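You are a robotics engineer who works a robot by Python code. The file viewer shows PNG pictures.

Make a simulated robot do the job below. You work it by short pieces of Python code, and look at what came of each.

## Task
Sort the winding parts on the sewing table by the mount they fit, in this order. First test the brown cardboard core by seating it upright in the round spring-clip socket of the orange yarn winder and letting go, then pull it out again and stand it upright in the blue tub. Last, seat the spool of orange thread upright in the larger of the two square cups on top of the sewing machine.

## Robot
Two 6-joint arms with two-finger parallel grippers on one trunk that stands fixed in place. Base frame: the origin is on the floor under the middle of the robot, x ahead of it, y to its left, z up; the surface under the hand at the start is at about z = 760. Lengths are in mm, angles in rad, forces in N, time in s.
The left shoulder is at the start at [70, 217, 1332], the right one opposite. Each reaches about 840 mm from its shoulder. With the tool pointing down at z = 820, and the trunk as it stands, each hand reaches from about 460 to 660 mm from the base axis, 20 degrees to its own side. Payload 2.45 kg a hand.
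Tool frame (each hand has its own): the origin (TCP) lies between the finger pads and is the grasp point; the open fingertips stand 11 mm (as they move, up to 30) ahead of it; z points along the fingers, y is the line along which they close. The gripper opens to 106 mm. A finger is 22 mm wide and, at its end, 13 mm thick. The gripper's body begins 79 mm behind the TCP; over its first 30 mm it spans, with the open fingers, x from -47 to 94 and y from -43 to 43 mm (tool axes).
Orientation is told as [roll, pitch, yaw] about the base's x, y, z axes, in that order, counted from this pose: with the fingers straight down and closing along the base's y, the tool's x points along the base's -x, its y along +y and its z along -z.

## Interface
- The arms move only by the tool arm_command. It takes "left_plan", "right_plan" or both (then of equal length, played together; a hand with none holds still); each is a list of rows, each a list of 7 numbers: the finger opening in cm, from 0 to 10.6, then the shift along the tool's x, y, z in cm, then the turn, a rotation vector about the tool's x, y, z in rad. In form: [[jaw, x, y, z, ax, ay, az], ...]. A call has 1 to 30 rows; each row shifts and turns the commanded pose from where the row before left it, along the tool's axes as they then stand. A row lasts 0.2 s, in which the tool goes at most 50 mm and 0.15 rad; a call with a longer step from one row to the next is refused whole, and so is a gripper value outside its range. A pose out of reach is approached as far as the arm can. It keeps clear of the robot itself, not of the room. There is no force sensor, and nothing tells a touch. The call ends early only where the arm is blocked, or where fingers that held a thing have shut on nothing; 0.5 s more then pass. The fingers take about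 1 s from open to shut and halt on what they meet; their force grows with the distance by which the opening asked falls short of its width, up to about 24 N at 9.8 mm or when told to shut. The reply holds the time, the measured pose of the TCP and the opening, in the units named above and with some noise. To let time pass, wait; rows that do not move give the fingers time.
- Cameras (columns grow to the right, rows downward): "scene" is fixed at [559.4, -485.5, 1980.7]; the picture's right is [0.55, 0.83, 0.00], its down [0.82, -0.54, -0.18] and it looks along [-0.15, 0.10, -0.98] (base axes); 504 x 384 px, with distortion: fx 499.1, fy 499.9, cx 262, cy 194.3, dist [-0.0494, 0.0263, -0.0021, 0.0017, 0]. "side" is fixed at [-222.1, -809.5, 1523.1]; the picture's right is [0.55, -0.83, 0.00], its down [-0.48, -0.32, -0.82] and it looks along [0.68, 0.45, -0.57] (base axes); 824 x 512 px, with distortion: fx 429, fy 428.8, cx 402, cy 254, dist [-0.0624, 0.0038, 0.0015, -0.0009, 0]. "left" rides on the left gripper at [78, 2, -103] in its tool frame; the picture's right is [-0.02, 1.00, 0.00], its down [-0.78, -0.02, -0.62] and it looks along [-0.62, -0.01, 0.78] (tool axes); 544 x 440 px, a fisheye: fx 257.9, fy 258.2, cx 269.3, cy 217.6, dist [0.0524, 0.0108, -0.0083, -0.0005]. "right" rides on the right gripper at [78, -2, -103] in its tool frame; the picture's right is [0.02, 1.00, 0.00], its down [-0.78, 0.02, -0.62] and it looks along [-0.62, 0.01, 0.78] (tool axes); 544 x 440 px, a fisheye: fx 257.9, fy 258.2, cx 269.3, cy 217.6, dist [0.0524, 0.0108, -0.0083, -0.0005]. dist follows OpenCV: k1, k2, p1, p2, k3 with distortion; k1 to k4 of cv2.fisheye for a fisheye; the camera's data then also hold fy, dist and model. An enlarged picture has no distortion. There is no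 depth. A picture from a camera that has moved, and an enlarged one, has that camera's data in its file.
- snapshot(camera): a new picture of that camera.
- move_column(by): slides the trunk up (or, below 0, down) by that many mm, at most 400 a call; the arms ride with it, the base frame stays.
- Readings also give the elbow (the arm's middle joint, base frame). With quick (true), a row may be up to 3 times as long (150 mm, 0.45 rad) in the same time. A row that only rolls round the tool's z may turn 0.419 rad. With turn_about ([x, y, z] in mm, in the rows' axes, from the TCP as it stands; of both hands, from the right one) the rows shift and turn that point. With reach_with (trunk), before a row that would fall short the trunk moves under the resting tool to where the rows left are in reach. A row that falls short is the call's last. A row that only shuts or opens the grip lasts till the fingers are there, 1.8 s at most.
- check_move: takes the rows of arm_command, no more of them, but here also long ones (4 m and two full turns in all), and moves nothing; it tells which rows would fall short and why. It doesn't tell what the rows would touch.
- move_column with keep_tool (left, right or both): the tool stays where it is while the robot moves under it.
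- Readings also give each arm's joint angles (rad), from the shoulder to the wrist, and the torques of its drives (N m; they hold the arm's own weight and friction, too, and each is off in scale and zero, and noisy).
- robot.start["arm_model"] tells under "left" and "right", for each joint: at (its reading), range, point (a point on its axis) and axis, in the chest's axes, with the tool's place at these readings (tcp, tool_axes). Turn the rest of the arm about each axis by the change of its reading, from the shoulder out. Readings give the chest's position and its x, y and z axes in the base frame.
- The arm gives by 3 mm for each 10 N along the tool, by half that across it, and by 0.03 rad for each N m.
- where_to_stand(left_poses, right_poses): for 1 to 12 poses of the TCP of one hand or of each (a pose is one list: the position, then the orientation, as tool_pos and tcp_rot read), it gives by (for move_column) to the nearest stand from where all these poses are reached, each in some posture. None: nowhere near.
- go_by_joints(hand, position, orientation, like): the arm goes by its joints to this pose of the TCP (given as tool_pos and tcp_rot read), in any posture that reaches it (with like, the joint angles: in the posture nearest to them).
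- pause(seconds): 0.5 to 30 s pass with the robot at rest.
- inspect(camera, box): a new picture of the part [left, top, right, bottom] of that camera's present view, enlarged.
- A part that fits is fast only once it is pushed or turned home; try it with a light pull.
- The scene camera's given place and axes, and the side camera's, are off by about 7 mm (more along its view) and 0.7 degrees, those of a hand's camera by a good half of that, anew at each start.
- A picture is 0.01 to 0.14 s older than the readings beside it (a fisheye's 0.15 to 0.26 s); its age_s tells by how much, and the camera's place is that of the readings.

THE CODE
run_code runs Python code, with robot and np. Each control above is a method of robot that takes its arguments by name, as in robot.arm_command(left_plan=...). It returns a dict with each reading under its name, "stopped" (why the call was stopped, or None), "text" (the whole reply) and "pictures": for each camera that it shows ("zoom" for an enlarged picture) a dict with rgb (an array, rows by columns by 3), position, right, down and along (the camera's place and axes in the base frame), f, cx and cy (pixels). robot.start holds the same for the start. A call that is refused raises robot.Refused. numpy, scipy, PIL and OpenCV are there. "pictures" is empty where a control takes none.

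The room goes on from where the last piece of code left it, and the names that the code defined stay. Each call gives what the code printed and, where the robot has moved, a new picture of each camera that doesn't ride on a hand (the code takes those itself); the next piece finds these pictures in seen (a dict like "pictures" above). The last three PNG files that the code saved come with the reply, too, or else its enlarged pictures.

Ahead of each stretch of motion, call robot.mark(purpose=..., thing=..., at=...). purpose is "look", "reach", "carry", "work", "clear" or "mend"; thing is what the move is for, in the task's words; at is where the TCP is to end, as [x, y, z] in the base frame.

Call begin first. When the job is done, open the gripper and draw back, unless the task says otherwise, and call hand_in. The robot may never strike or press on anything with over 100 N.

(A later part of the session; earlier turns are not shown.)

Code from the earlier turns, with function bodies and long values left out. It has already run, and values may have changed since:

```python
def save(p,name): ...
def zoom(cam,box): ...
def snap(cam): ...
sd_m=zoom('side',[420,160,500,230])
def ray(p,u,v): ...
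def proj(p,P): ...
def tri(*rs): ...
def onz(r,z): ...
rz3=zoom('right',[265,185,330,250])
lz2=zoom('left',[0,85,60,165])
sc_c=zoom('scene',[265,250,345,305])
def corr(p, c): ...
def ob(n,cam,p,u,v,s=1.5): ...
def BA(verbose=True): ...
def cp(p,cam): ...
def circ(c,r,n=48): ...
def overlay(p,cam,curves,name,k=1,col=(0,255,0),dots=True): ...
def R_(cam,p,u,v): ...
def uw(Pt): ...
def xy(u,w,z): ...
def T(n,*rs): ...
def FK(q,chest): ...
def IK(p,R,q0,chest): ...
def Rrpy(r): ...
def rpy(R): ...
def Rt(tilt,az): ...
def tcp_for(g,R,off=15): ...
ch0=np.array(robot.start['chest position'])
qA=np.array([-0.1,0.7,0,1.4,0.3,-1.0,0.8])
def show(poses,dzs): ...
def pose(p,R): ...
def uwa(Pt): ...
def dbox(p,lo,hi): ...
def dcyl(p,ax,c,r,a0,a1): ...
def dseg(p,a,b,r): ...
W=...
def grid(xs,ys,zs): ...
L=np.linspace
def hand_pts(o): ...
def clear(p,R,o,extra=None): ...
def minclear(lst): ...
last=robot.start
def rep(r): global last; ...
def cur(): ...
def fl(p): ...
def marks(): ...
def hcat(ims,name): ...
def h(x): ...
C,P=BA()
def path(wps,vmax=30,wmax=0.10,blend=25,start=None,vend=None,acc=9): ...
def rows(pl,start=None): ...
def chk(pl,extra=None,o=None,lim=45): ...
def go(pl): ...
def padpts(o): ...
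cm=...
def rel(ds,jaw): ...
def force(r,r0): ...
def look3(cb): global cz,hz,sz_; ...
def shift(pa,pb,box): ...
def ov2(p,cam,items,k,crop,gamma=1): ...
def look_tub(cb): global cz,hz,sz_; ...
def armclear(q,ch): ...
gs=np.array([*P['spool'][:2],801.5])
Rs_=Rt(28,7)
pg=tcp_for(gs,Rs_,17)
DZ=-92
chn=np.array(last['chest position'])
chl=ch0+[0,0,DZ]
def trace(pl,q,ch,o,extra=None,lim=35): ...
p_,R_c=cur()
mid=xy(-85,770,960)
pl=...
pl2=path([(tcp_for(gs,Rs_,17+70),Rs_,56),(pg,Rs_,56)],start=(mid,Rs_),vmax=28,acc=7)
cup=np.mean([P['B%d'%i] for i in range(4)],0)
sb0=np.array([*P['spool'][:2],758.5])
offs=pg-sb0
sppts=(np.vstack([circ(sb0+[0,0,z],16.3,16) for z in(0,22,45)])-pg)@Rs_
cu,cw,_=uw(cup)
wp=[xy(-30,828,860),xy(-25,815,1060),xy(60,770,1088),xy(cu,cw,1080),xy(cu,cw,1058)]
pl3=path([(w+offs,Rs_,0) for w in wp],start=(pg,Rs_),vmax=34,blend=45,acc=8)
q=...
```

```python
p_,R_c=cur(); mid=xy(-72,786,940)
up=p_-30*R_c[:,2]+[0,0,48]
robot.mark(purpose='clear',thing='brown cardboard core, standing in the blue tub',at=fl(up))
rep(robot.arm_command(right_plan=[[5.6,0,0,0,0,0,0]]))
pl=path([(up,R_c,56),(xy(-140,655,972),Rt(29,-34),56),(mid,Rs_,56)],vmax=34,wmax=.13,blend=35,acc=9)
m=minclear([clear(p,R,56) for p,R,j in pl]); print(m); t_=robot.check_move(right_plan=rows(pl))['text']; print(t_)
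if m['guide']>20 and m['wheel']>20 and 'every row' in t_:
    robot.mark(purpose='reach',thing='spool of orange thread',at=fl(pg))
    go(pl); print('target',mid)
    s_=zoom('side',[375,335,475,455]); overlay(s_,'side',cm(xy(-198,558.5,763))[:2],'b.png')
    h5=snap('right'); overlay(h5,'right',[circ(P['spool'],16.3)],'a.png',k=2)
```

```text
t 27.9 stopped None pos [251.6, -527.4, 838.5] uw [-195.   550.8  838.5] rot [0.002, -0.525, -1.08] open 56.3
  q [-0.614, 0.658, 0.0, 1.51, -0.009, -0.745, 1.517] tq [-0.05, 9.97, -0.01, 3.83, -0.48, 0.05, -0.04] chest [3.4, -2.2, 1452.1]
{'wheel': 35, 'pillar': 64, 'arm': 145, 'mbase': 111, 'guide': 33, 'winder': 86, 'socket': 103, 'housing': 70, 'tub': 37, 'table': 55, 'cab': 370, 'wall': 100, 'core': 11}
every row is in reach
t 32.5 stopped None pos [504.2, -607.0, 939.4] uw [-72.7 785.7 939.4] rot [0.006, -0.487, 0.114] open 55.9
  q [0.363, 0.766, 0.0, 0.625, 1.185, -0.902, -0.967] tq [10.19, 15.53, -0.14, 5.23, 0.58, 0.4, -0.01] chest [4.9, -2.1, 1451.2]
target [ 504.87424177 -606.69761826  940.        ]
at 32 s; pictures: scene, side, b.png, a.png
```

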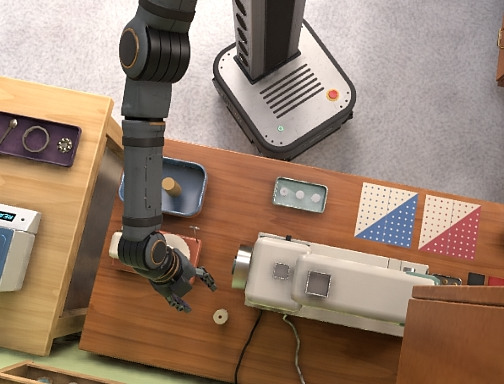

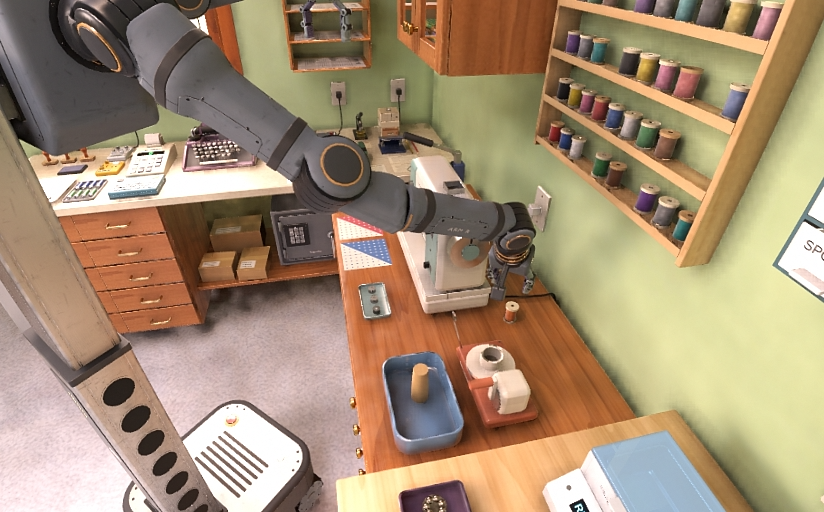

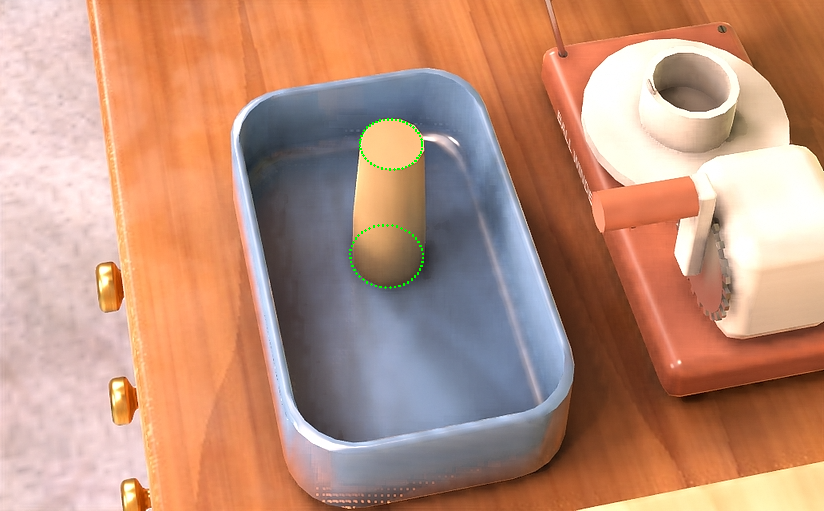

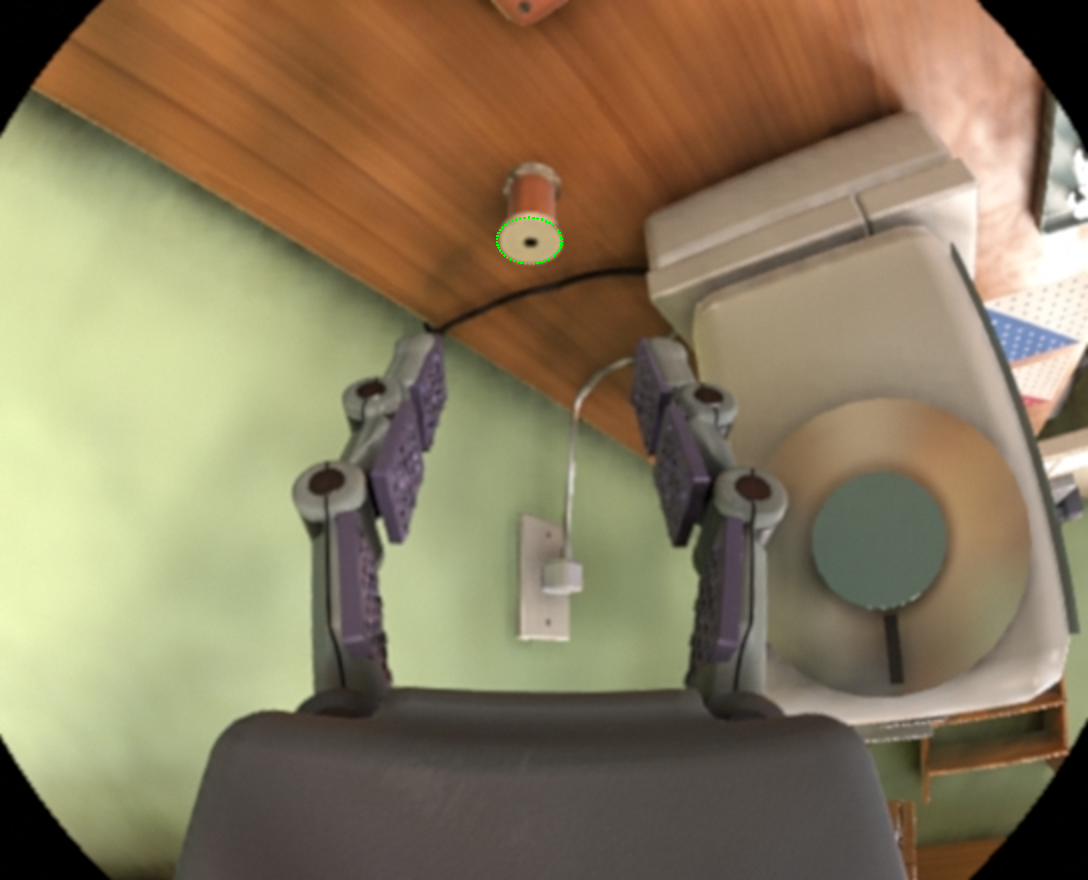

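```python
r=rep(robot.move_column(by=-212,keep_tool='right')); print(r['left_tool_pos'])
T('peg top',R_('scene',sc_c,330,231),R_('right',rz3,323,372),R_('left',lz2,315,372))
T('B0 foot',R_('right',rz3,336,278),R_('left',lz2,254,285),R_('side',sd_m,323,254))
T('B1 foot',R_('right',rz3,437,366),R_('left',lz2,398,368),R_('side',sd_m,289,199))
T('inner floor B2',R_('right',rz3,311,445),R_('side',sd_m,403,188))
h6=zoom('right',[230,65,305,145]); overlay(h6,'right',[circ(P['spool'],16.3),circ(P['spool']-[0,0,5],16.3),circ(sb0,16.3),circ(P['spool'],3.7,12)],'a.png',k=2)
```

```text
t 36.1 stopped None pos [505.2, -606.2, 940.5] uw [-71.4 785.9 940.5] rot [0.006, -0.489, 0.112] open 55.9
  q [-0.024, 1.328, 0.0, 1.304, 1.546, -1.031, -0.44] tq [8.23, 18.85, -0.11, 1.42, 0.34, 0.66, -0.12] chest [3.7, -3.2, 1242.1]
[627.0, -22.4, 1141.4]
peg top [ 622.2 -396.6 1040.2] uw [ 159.5  720.4 1040.2] [0.2, 0.1, 0.2]
B0 foot [ 593.3 -396.2 1038.3] uw [ 139.4  699.7 1038.3] [0.3, 0.3, 0.5]
B1 foot [ 622.3 -367.2 1037.6] uw [ 180.4  699.7 1037.6] [0.5, 0.1, 0.6]
inner floor B2 [ 648.4 -397.  1039.6] uw [ 177.8  739.2 1039.6] [0.0, 0.0]
at 36 s; pictures: scene, side, a.png
```

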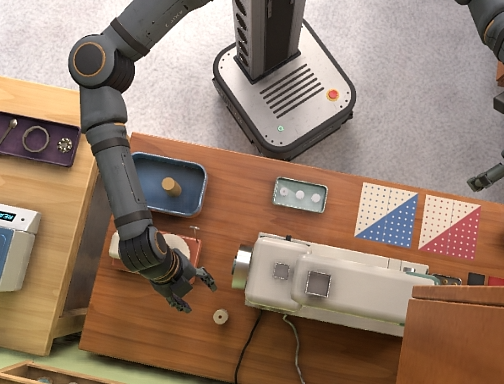

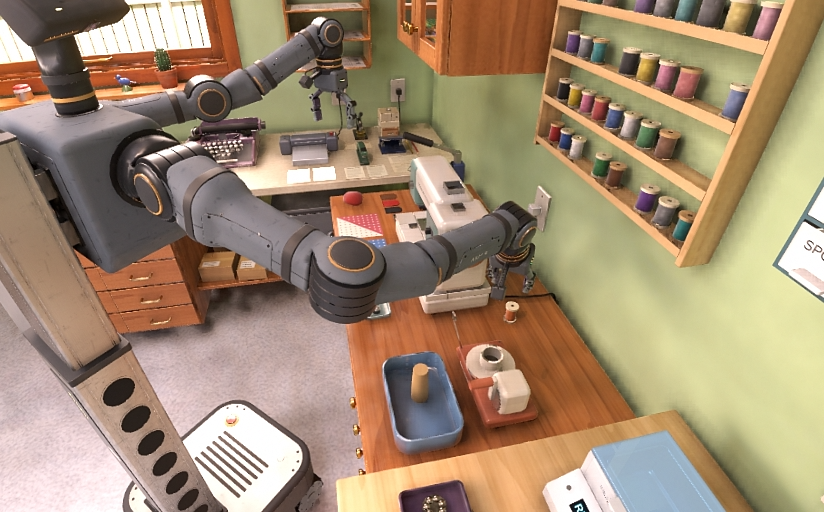

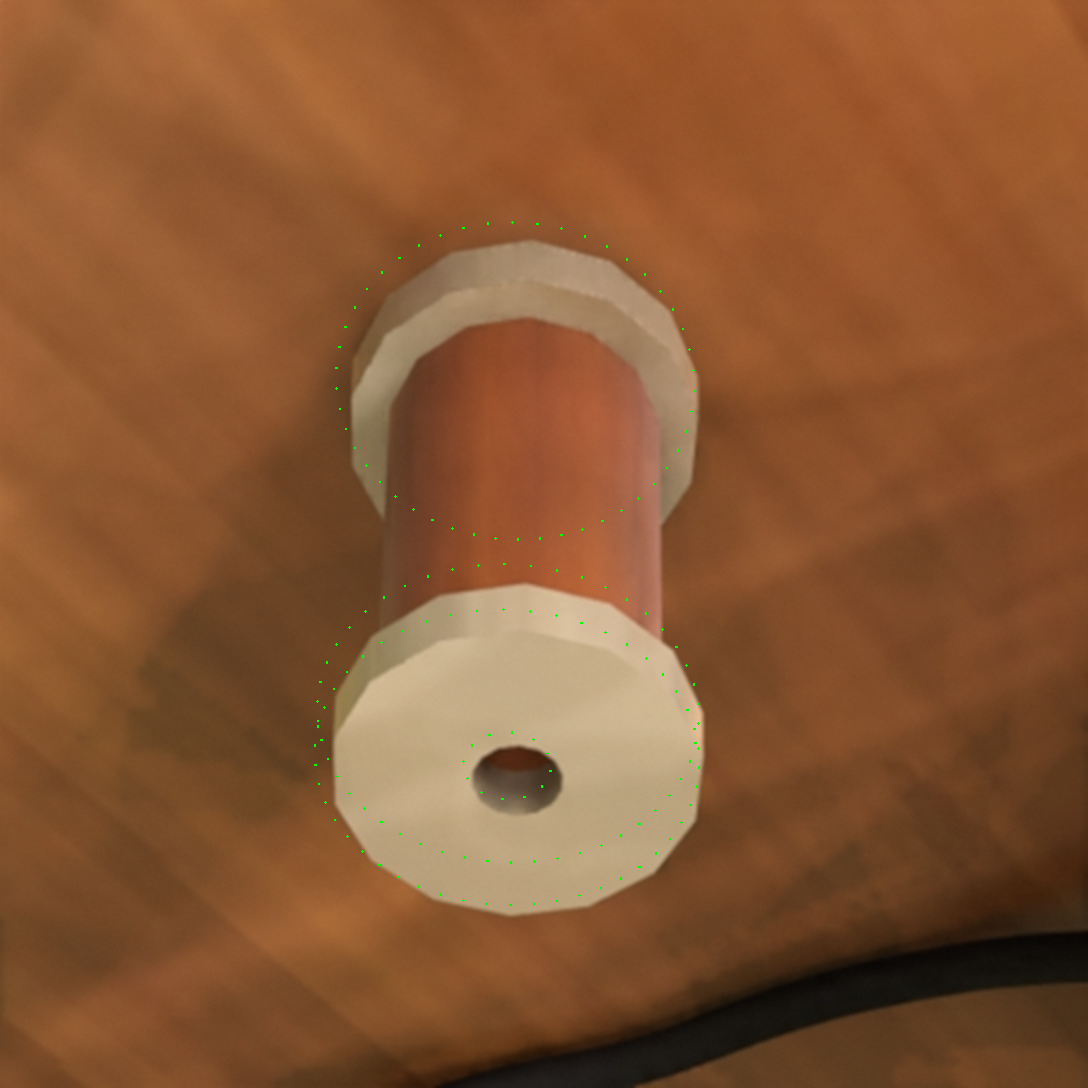

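```python
gs=np.array([P['spool'][0]+.3,P['spool'][1]+.5,802.3]); pg=tcp_for(gs,Rs_,15)
pl=path([(tcp_for(gs,Rs_,15+70),Rs_,56),(pg,Rs_,56)],vmax=28,acc=6)
chk(pl)
robot.mark(purpose='reach',thing='spool of orange thread',at=fl(pg))
go(pl); print('target',pg)
def sm(b): return [circ(b,16),circ(b+[0,0,45],16)]
sb0=np.array([*P['spool'][:2],759.3])
hz=zoom('right',[200,110,340,270]); overlay(hz,'right',sm(sb0),'a.png',k=2)
sz_=zoom('side',[470,270,555,340]); overlay(sz_,'side',sm(sb0),'b.png')
cz=zoom('scene',[180,280,260,345]); overlay(cz,'scene',sm(sb0),'c.png')
```

```text
10 rows; clear {'wheel': 21, 'pillar': 24, 'mbase': 16, 'guide': 39, 'winder': 42, 'socket': 40, 'table': 26}
every row is in reach
t 38.7 stopped None pos [566.4, -604.1, 816.2] uw [-26.7 827.7 816.2] rot [-0.005, -0.487, 0.129] open 55.9
  q [0.56, 0.777, 0.0, 0.677, 0.995, -1.07, -0.826] tq [12.77, 13.54, -0.36, 5.98, 0.34, 0.58, 0.02] chest [4.0, -2.9, 1242.0]
target [ 567.93788772 -603.7044516   815.54421389]
at 39 s; pictures: scene, side, a.png, b.png, c.png
```

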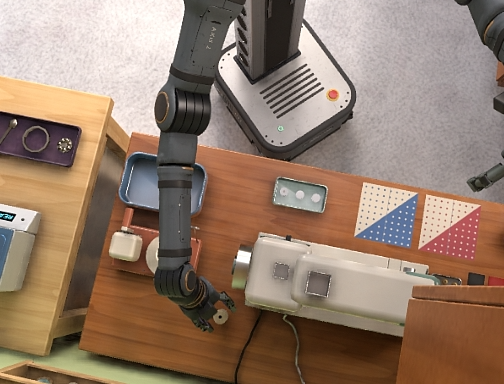

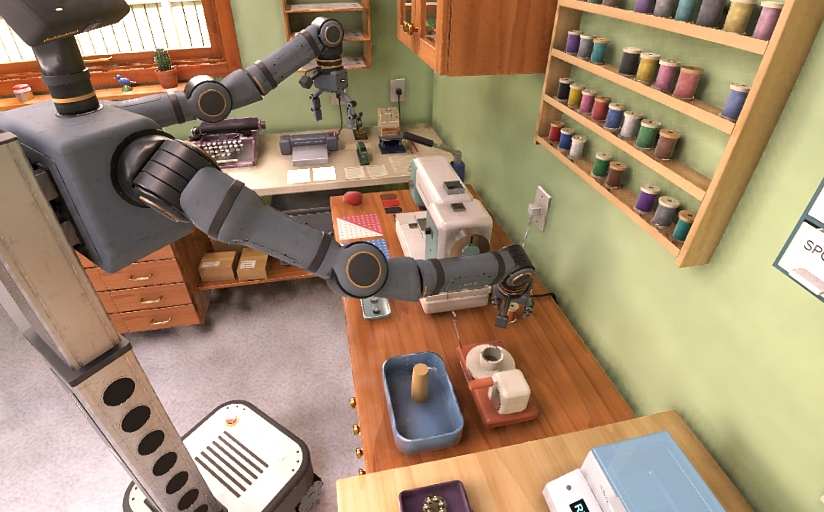

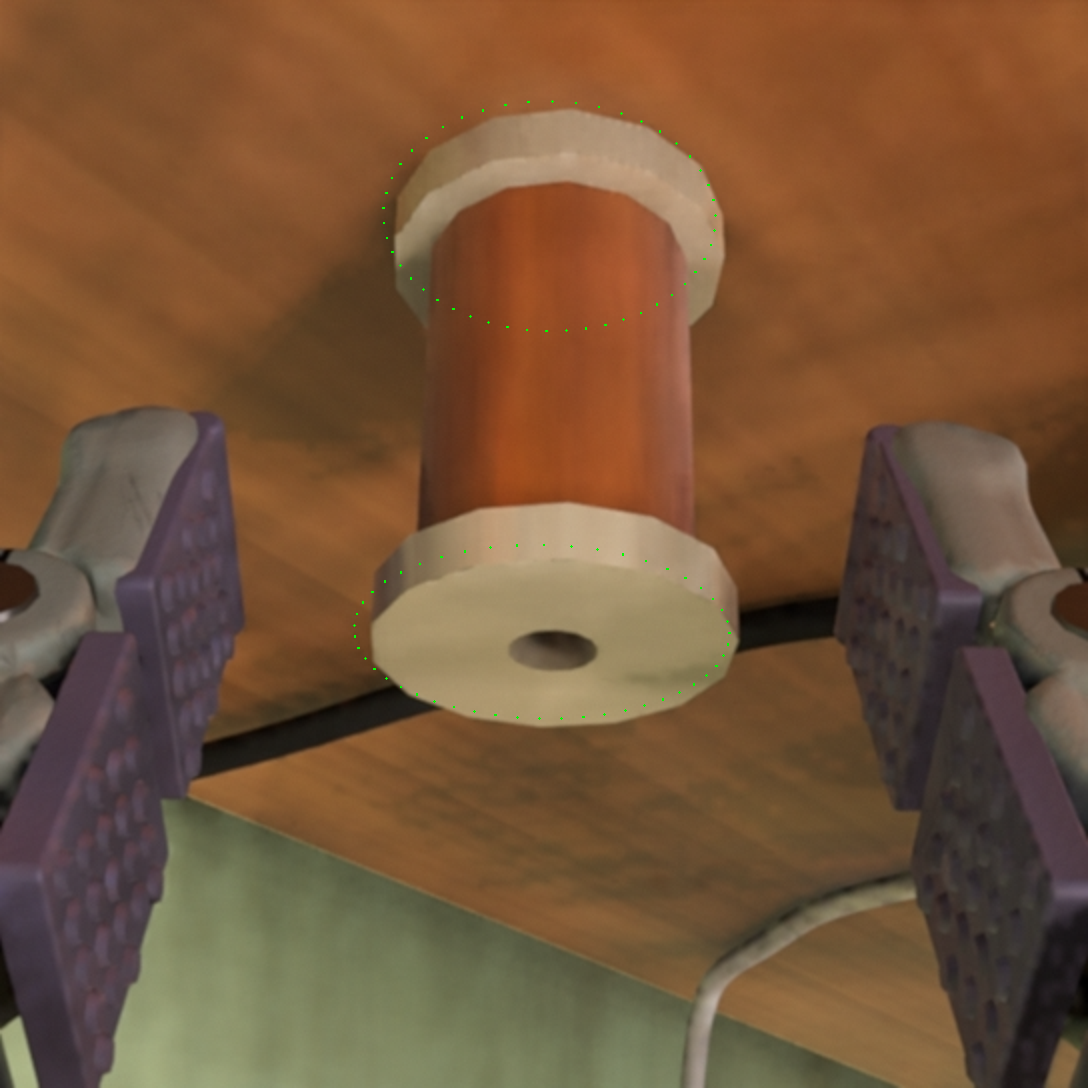

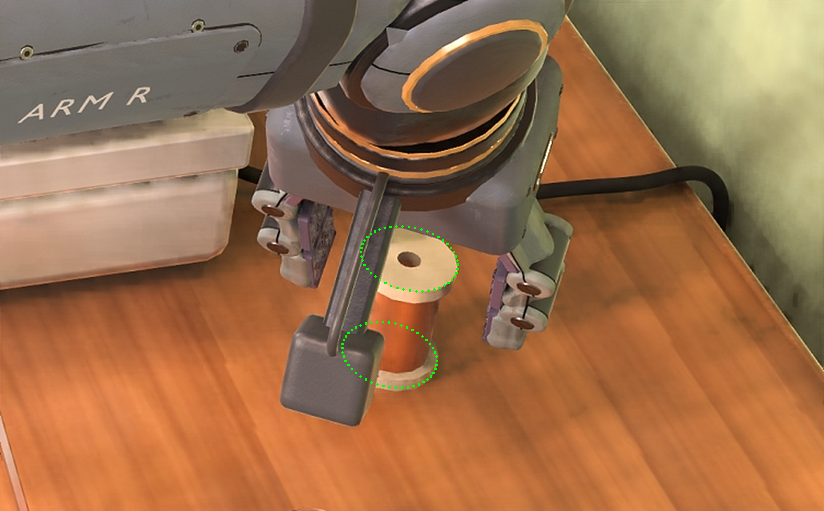

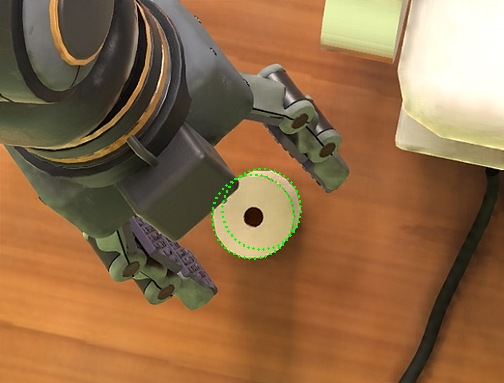

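```python
p_,R_c=cur()
d=R_c.T@np.array([1.2,0.15,-1.2])+[0,1.1,0]
rep(robot.arm_command(right_plan=[[4.2,*[float(x) for x in d/10],0,0,0],[4.2,0,0,0,0,0,0],[0,0,0,0,0,0,0]]))
hz=zoom('right',[200,110,340,270]); overlay(hz,'right',sm(sb0),'a.png',k=2); hz_g=hz
sz_=zoom('side',[470,270,555,340]); overlay(sz_,'side',sm(sb0),'b.png')
cz=zoom('scene',[180,280,260,345]); overlay(cz,'scene',sm(sb0),'c.png')
p_,R_c=cur(); offs=p_-sb0; print(offs)
sppts=(np.vstack([circ(sb0+[0,0,z],16.3,16) for z in(0,22,45)])-p_)@R_c
W['cups']=lambda p:np.minimum(dbox(p,[139,699,1030],[181,741,1052.5]),dbox(p,[75,695,1020],[104,725,1035]))
W['arm']=lambda p:dbox(p,[115,665,940],[440,775,1039])
wp=[xy(-32,828,860),xy(-28,815,1055),xy(50,775,1086),xy(cu,cw,1082),xy(cu,cw,1058)]
pl=path([(w+offs,R_c,0) for w in wp],vmax=34,blend=45,acc=7)
chk(pl,extra=sppts)
q=trace(pl[-9:],qA,np.array(last['chest position']),32,sppts)
```

```text
t 40.0 stopped None pos [568.6, -604.4, 813.7] uw [-25.3 829.4 813.7] rot [0.0, -0.485, 0.129] open 32.0
  q [0.578, 0.77, 0.0, 0.656, 0.986, -1.07, -0.834] tq [13.38, 14.22, -0.18, 5.75, 0.42, 0.51, -0.08] chest [4.0, -2.8, 1242.0]
[-6.02747061 -1.05376127 54.4       ]
21 rows; clear {'wheel': 22, 'pillar': 30, 'arm': 19, 'mbase': 26, 'guide': 43, 'socket': 41, 'table': 5, 'cups': 6}
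every row is in reach
[  11.   788.9 1126.8] [ 0.8   0.99  0.    1.29  0.99 -1.74 -0.34] 0.0 {} {}
[  38.6  774.9 1134.9] [ 0.82  0.93  0.    1.35  0.94 -1.78 -0.28] 0.0 {} {}
[  66.8  760.6 1138.7] [ 0.84  0.85  0.    1.4   0.88 -1.82 -0.23] 0.0 {} {}
[  95.7  746.2 1138.6] [ 0.85  0.77  0.    1.45  0.81 -1.86 -0.19] 0.0 {} {}
[ 123.7  732.2 1137.5] [ 0.87  0.69  0.    1.48  0.73 -1.89 -0.16] 0.0 {'cups': 31} {}
[ 145.7  721.2 1136.6] [ 0.88  0.62  0.    1.5   0.67 -1.91 -0.14] 0.0 {'cups': 30} {}
[ 154.5  716.8 1128.1] [ 0.86  0.59  0.    1.51  0.65 -1.9  -0.13] 0.0 {'cups': 21} {}
[ 154.8  716.7 1117.1] [ 0.83  0.6   0.    1.52  0.65 -1.88 -0.13] 0.0 {'arm': 24, 'cups': 10} {}
[ 154.8  716.7 1112.4] [ 0.82  0.6   0.    1.52  0.65 -1.87 -0.12] 0.0 {'pillar': 30, 'arm': 19, 'cups': 6} {}
at 40 s; pictures: scene, side, a.png, b.png, c.png
```

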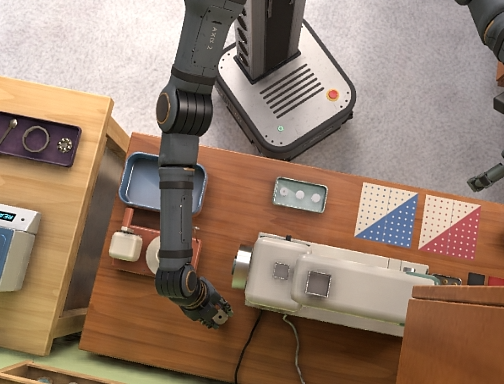

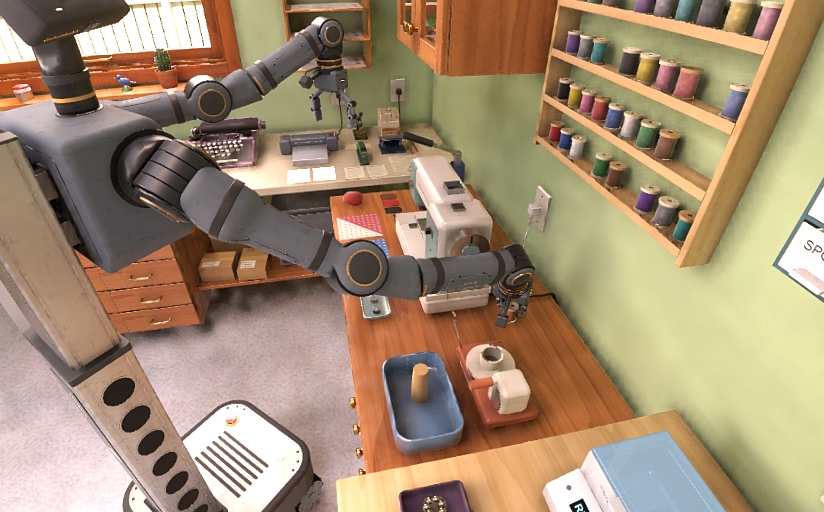

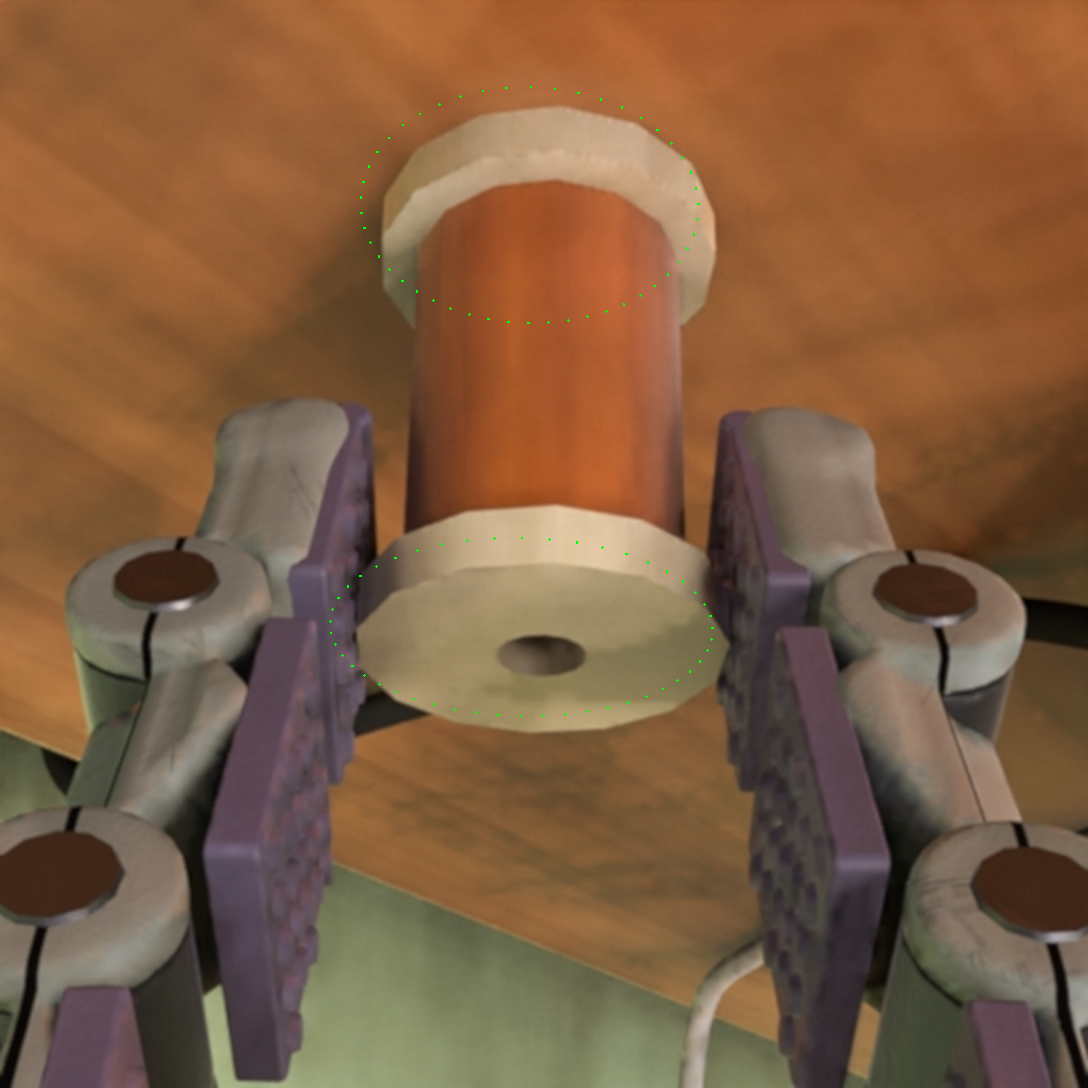

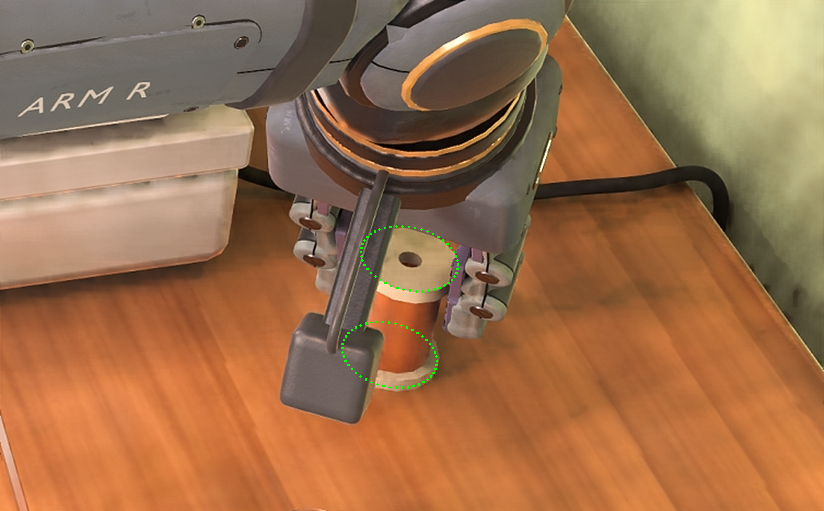

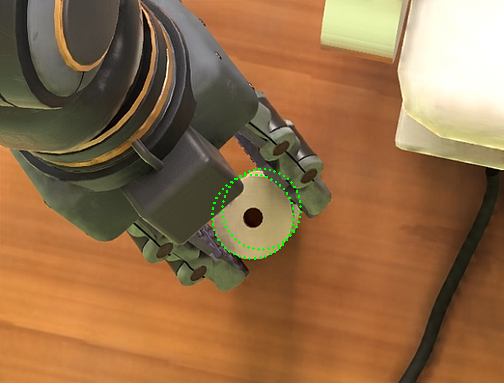

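```python
robot.mark(purpose='carry',thing='spool of orange thread to the larger square cup',at=fl(xy(cu,cw,1040)+offs))
go(pl); print('target',pl[-1][0]); r_h=last
def cupm(): 
    B=[P['B%d'%i] for i in(0,1,2,3,0)]; return [L(a,b,10) for a,b in zip(B,B[1:])]
def look_cup(b,k=2):
    global hz,sz_,cz
    m=sm(b)+cupm()
    hz=zoom('right',[190,80,350,280]); overlay(hz,'right',m,'a.png',k=k)
    sz_=zoom('side',[420,145,495,205]); overlay(sz_,'side',m,'b.png')
    cz=zoom('scene',[280,255,360,315]); overlay(cz,'scene',m,'c.png',k=k)
print('spool in hand',shift(hz_g,zoom('right',[200,110,340,270]),[215,70,335,350]))
sb=cur()[0]-offs; print(uw(sb)); look_cup(sb)
```

```text
t 45.5 stopped None pos [615.0, -395.7, 1111.9] uw [ 155.1  714.7 1111.9] rot [-0.002, -0.485, 0.129] open 32.0
  q [0.805, 0.607, 0.0, 1.56, 0.663, -1.88, -0.101] tq [15.25, 7.32, -0.13, 5.59, 0.19, 0.73, -0.03] chest [5.2, -3.0, 1242.6]
target [ 616.22649683 -397.31640145 1112.4       ]
spool in hand (-0.9, -0.4, 0.88)
[ 160.1  718.2 1057.5]
at 46 s; pictures: scene, side, a.png, b.png, c.png
```

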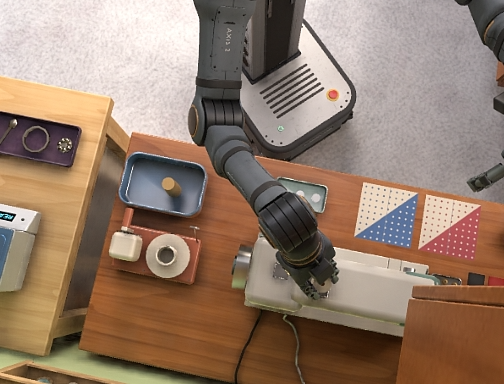

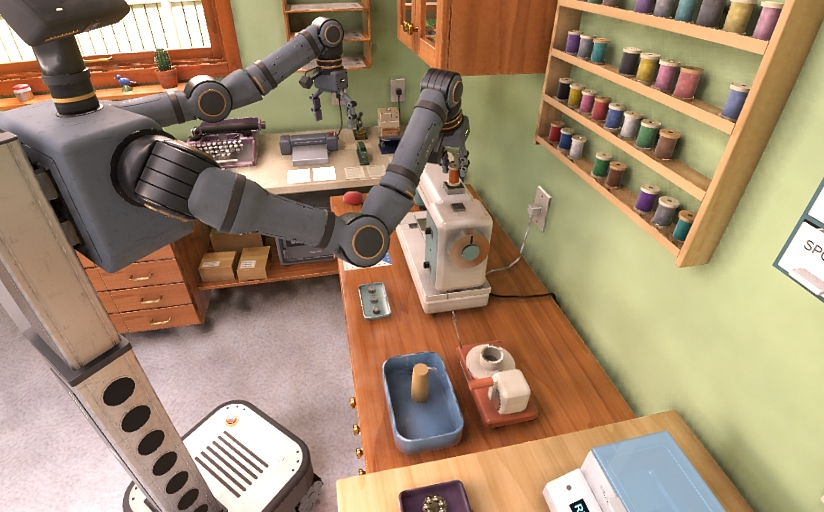

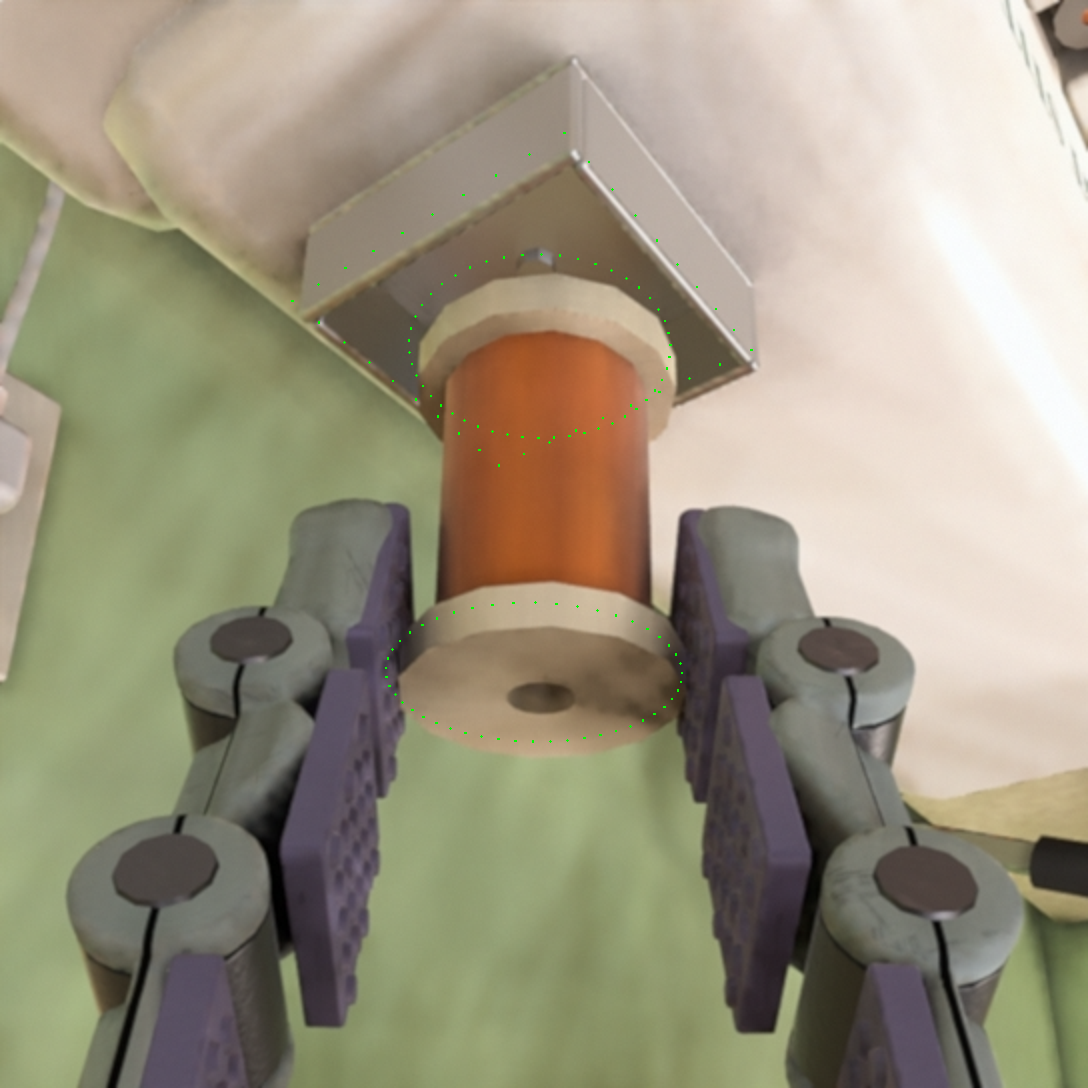

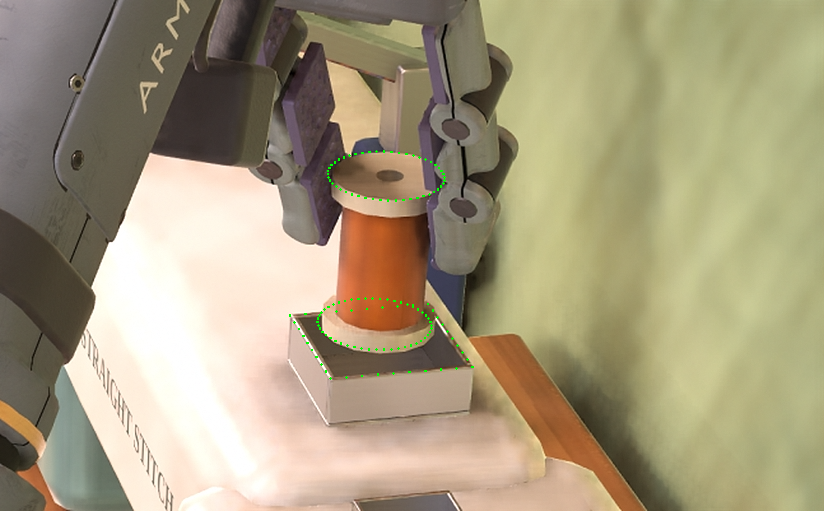

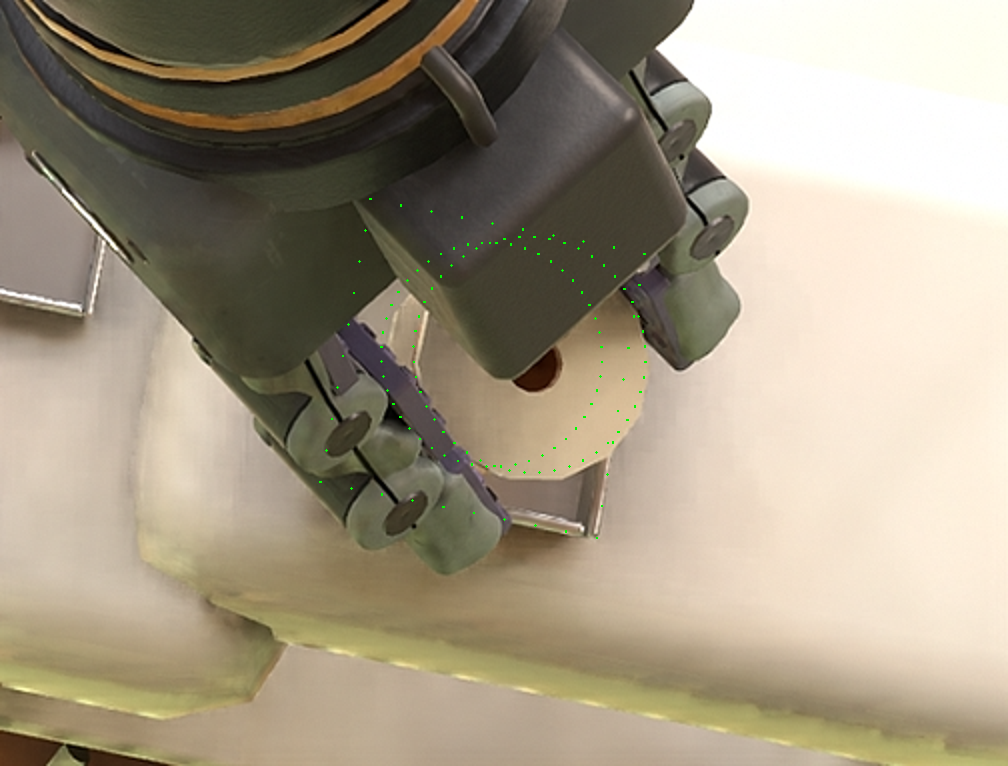

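```python
hz_a=hz; sz_a=sz_
r=rel([xy(-.9,1.0,-2),[0,0,-4],[0,0,-4.5],[0,0,-4],[0,0,-3],[0,0,-2]],0); print(force(r,r_h))
sb=cur()[0]-offs; print(uw(sb)); look_cup(sb,1)
print('spool in hand',shift(hz_a,hz,[205,285,340,380]),'spool in side',shift(sz_a,sz_,[335,150,430,260]))
```

```text
t 47.0 stopped None pos [615.0, -396.3, 1096.5] uw [ 154.6  715.1 1096.5] rot [-0.007, -0.494, 0.13] open 32.0
  q [0.756, 0.621, 0.0, 1.573, 0.677, -1.833, -0.099] tq [10.91, 6.92, 0.0, 3.48, 0.26, -0.38, 0.0] chest [4.6, -1.6, 1241.6]
[2.4 0.3 7.3]
[ 159.7  718.6 1042.1]
spool in hand (0.0, 0.0, 0.95) spool in side (-0.3, 53.1, 0.91)
at 47 s; pictures: scene, side, a.png, b.png, c.png
```

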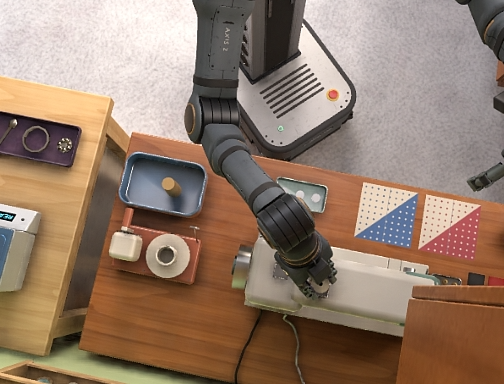

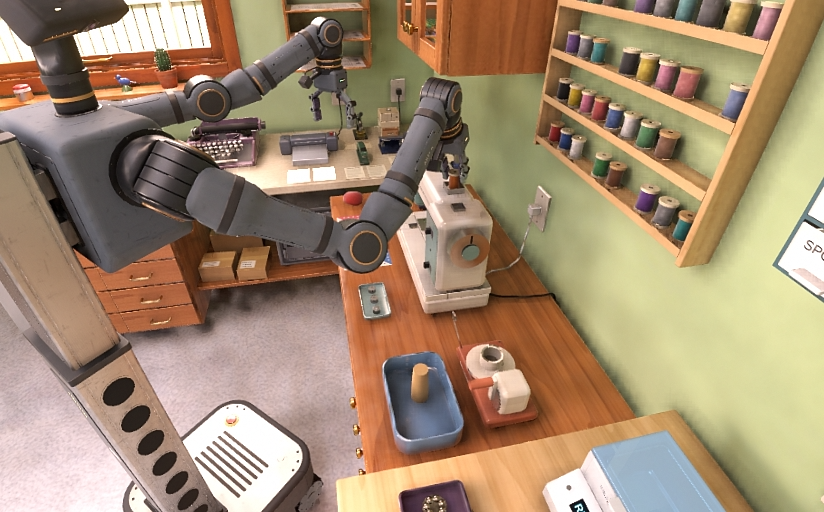

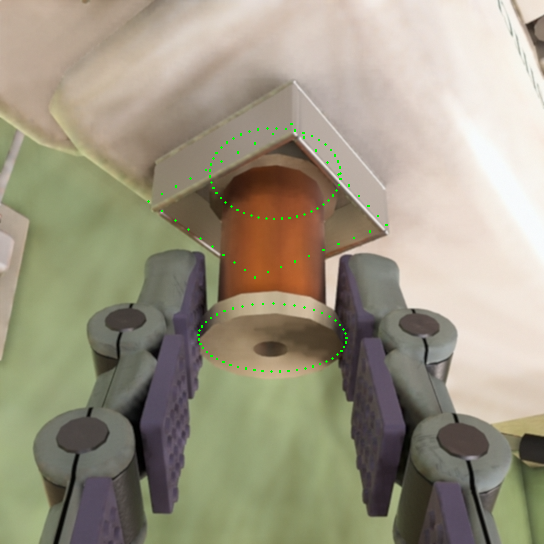

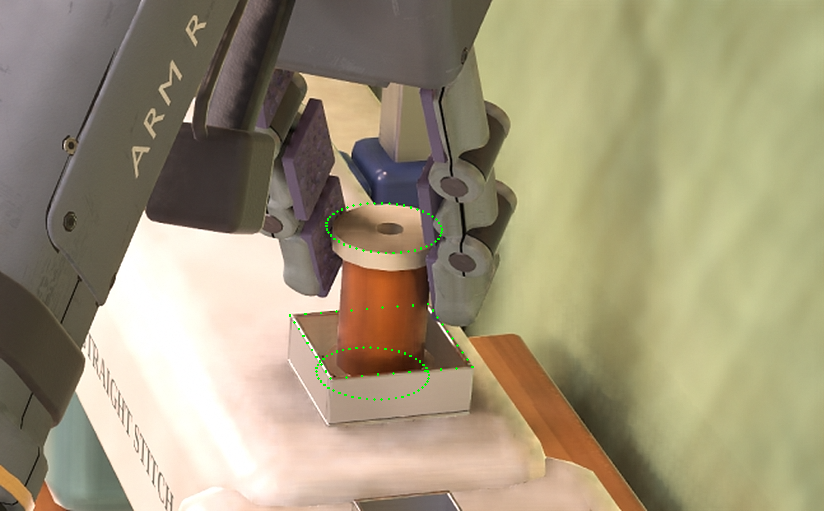

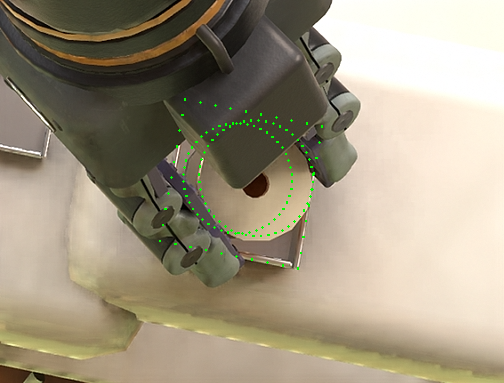

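```python
def sq(z,hw): return np.vstack([L(xy(cu+a*hw,cw+b*hw,z),xy(cu+c*hw,cw+d*hw,z),12) for a,b,c,d in((-1,-1,1,-1),(1,-1,1,1),(1,1,-1,1),(-1,1,-1,-1))])
it=[(sq(1052.1,20.5),'lime'),(sq(1038,19),'red'),(sq(1042,19),'blue'),(circ(xy(cu,cw,1038),2.5,10),'red'),(circ(xy(cu,cw,1042),2.5,10),'blue')]
ov2(lz2,'left',it,5,[195,275,410,470]).save('a.png')
ov2(rz3,'right',it,4,[195,265,455,495]).save('b.png')
ov2(sd_m,'side',it,6,[275,140,460,265]).save('c.png')
```

```text
at 47 s; pictures: a.png, b.png, c.png
```

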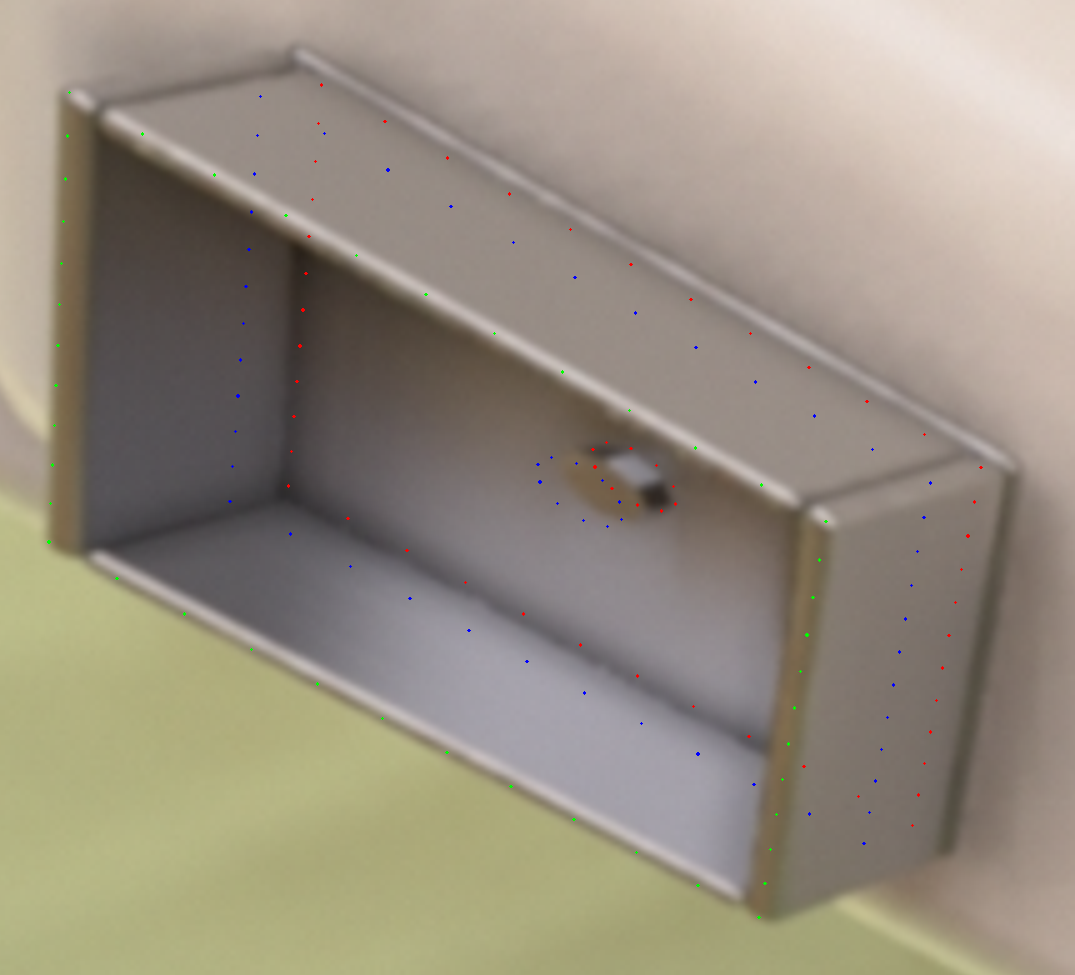

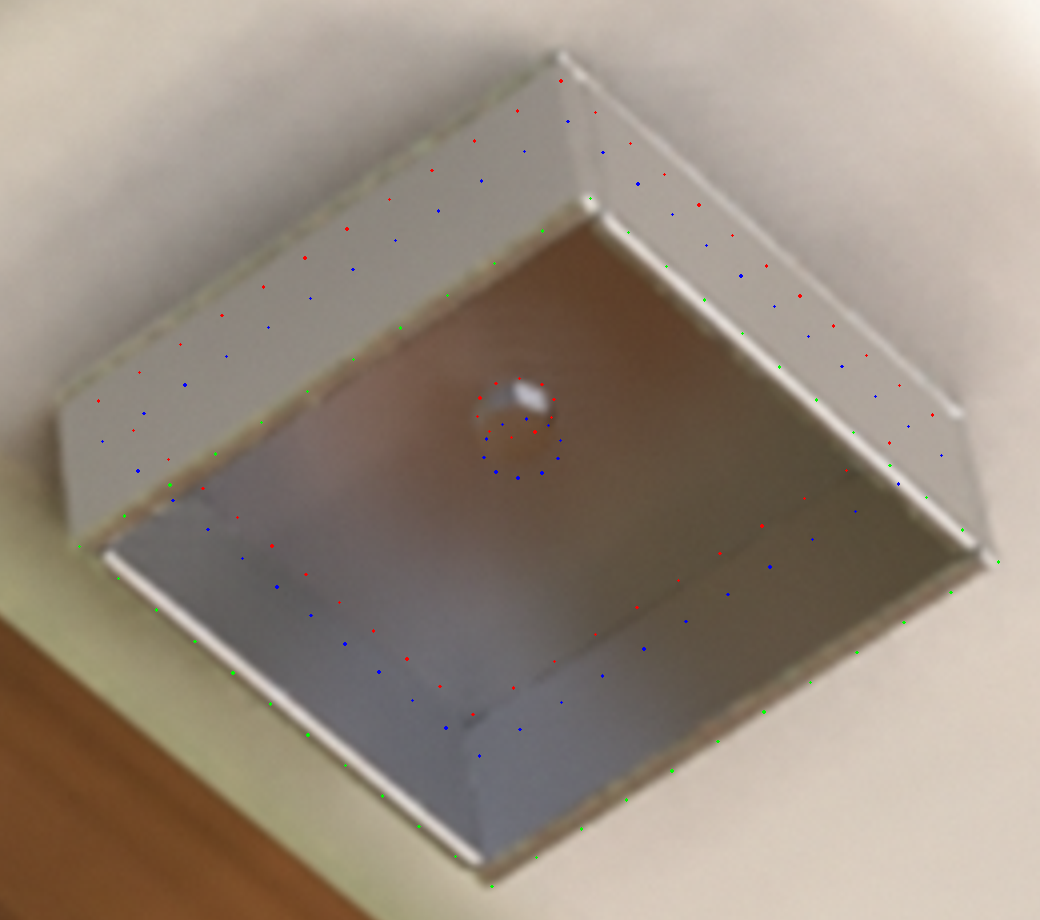

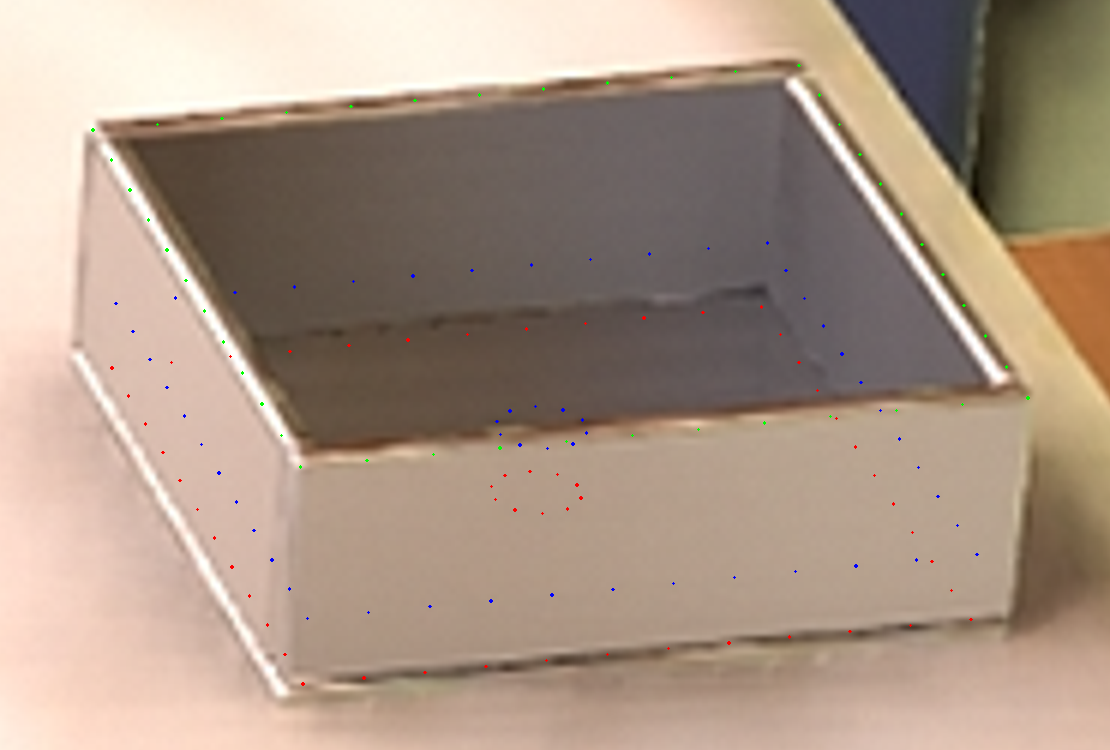

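```python
s7=zoom('side',[432,160,477,200]); c7=zoom('scene',[300,268,340,302]); h7=zoom('right',[215,100,325,230])
sb=xy(cu,cw,1041.5)
it=[(sq(1052.1,20.5),'lime'),(circ(sb+[0,0,45],16,36),'red'),(circ(sb+[0,0,45],3.8,12),'red'),(circ(sb+[0,0,5],16,36),'blue'),(circ(sb+[0,0,5],12.5,36),'blue')]
ov2(s7,'side',it,2,[150,0,680,511]).save('a.png'); ov2(c7,'scene',it,2,[0,0,504,383]).save('b.png'); ov2(h7,'right',[],2,[0,0,544,544]).save('c.png')
print(proj(cp(snap('left'),'left'),[sb]))
```

```text
[[-18.55171193 170.542179  ]]
at 47 s; pictures: a.png, b.png, c.png
```

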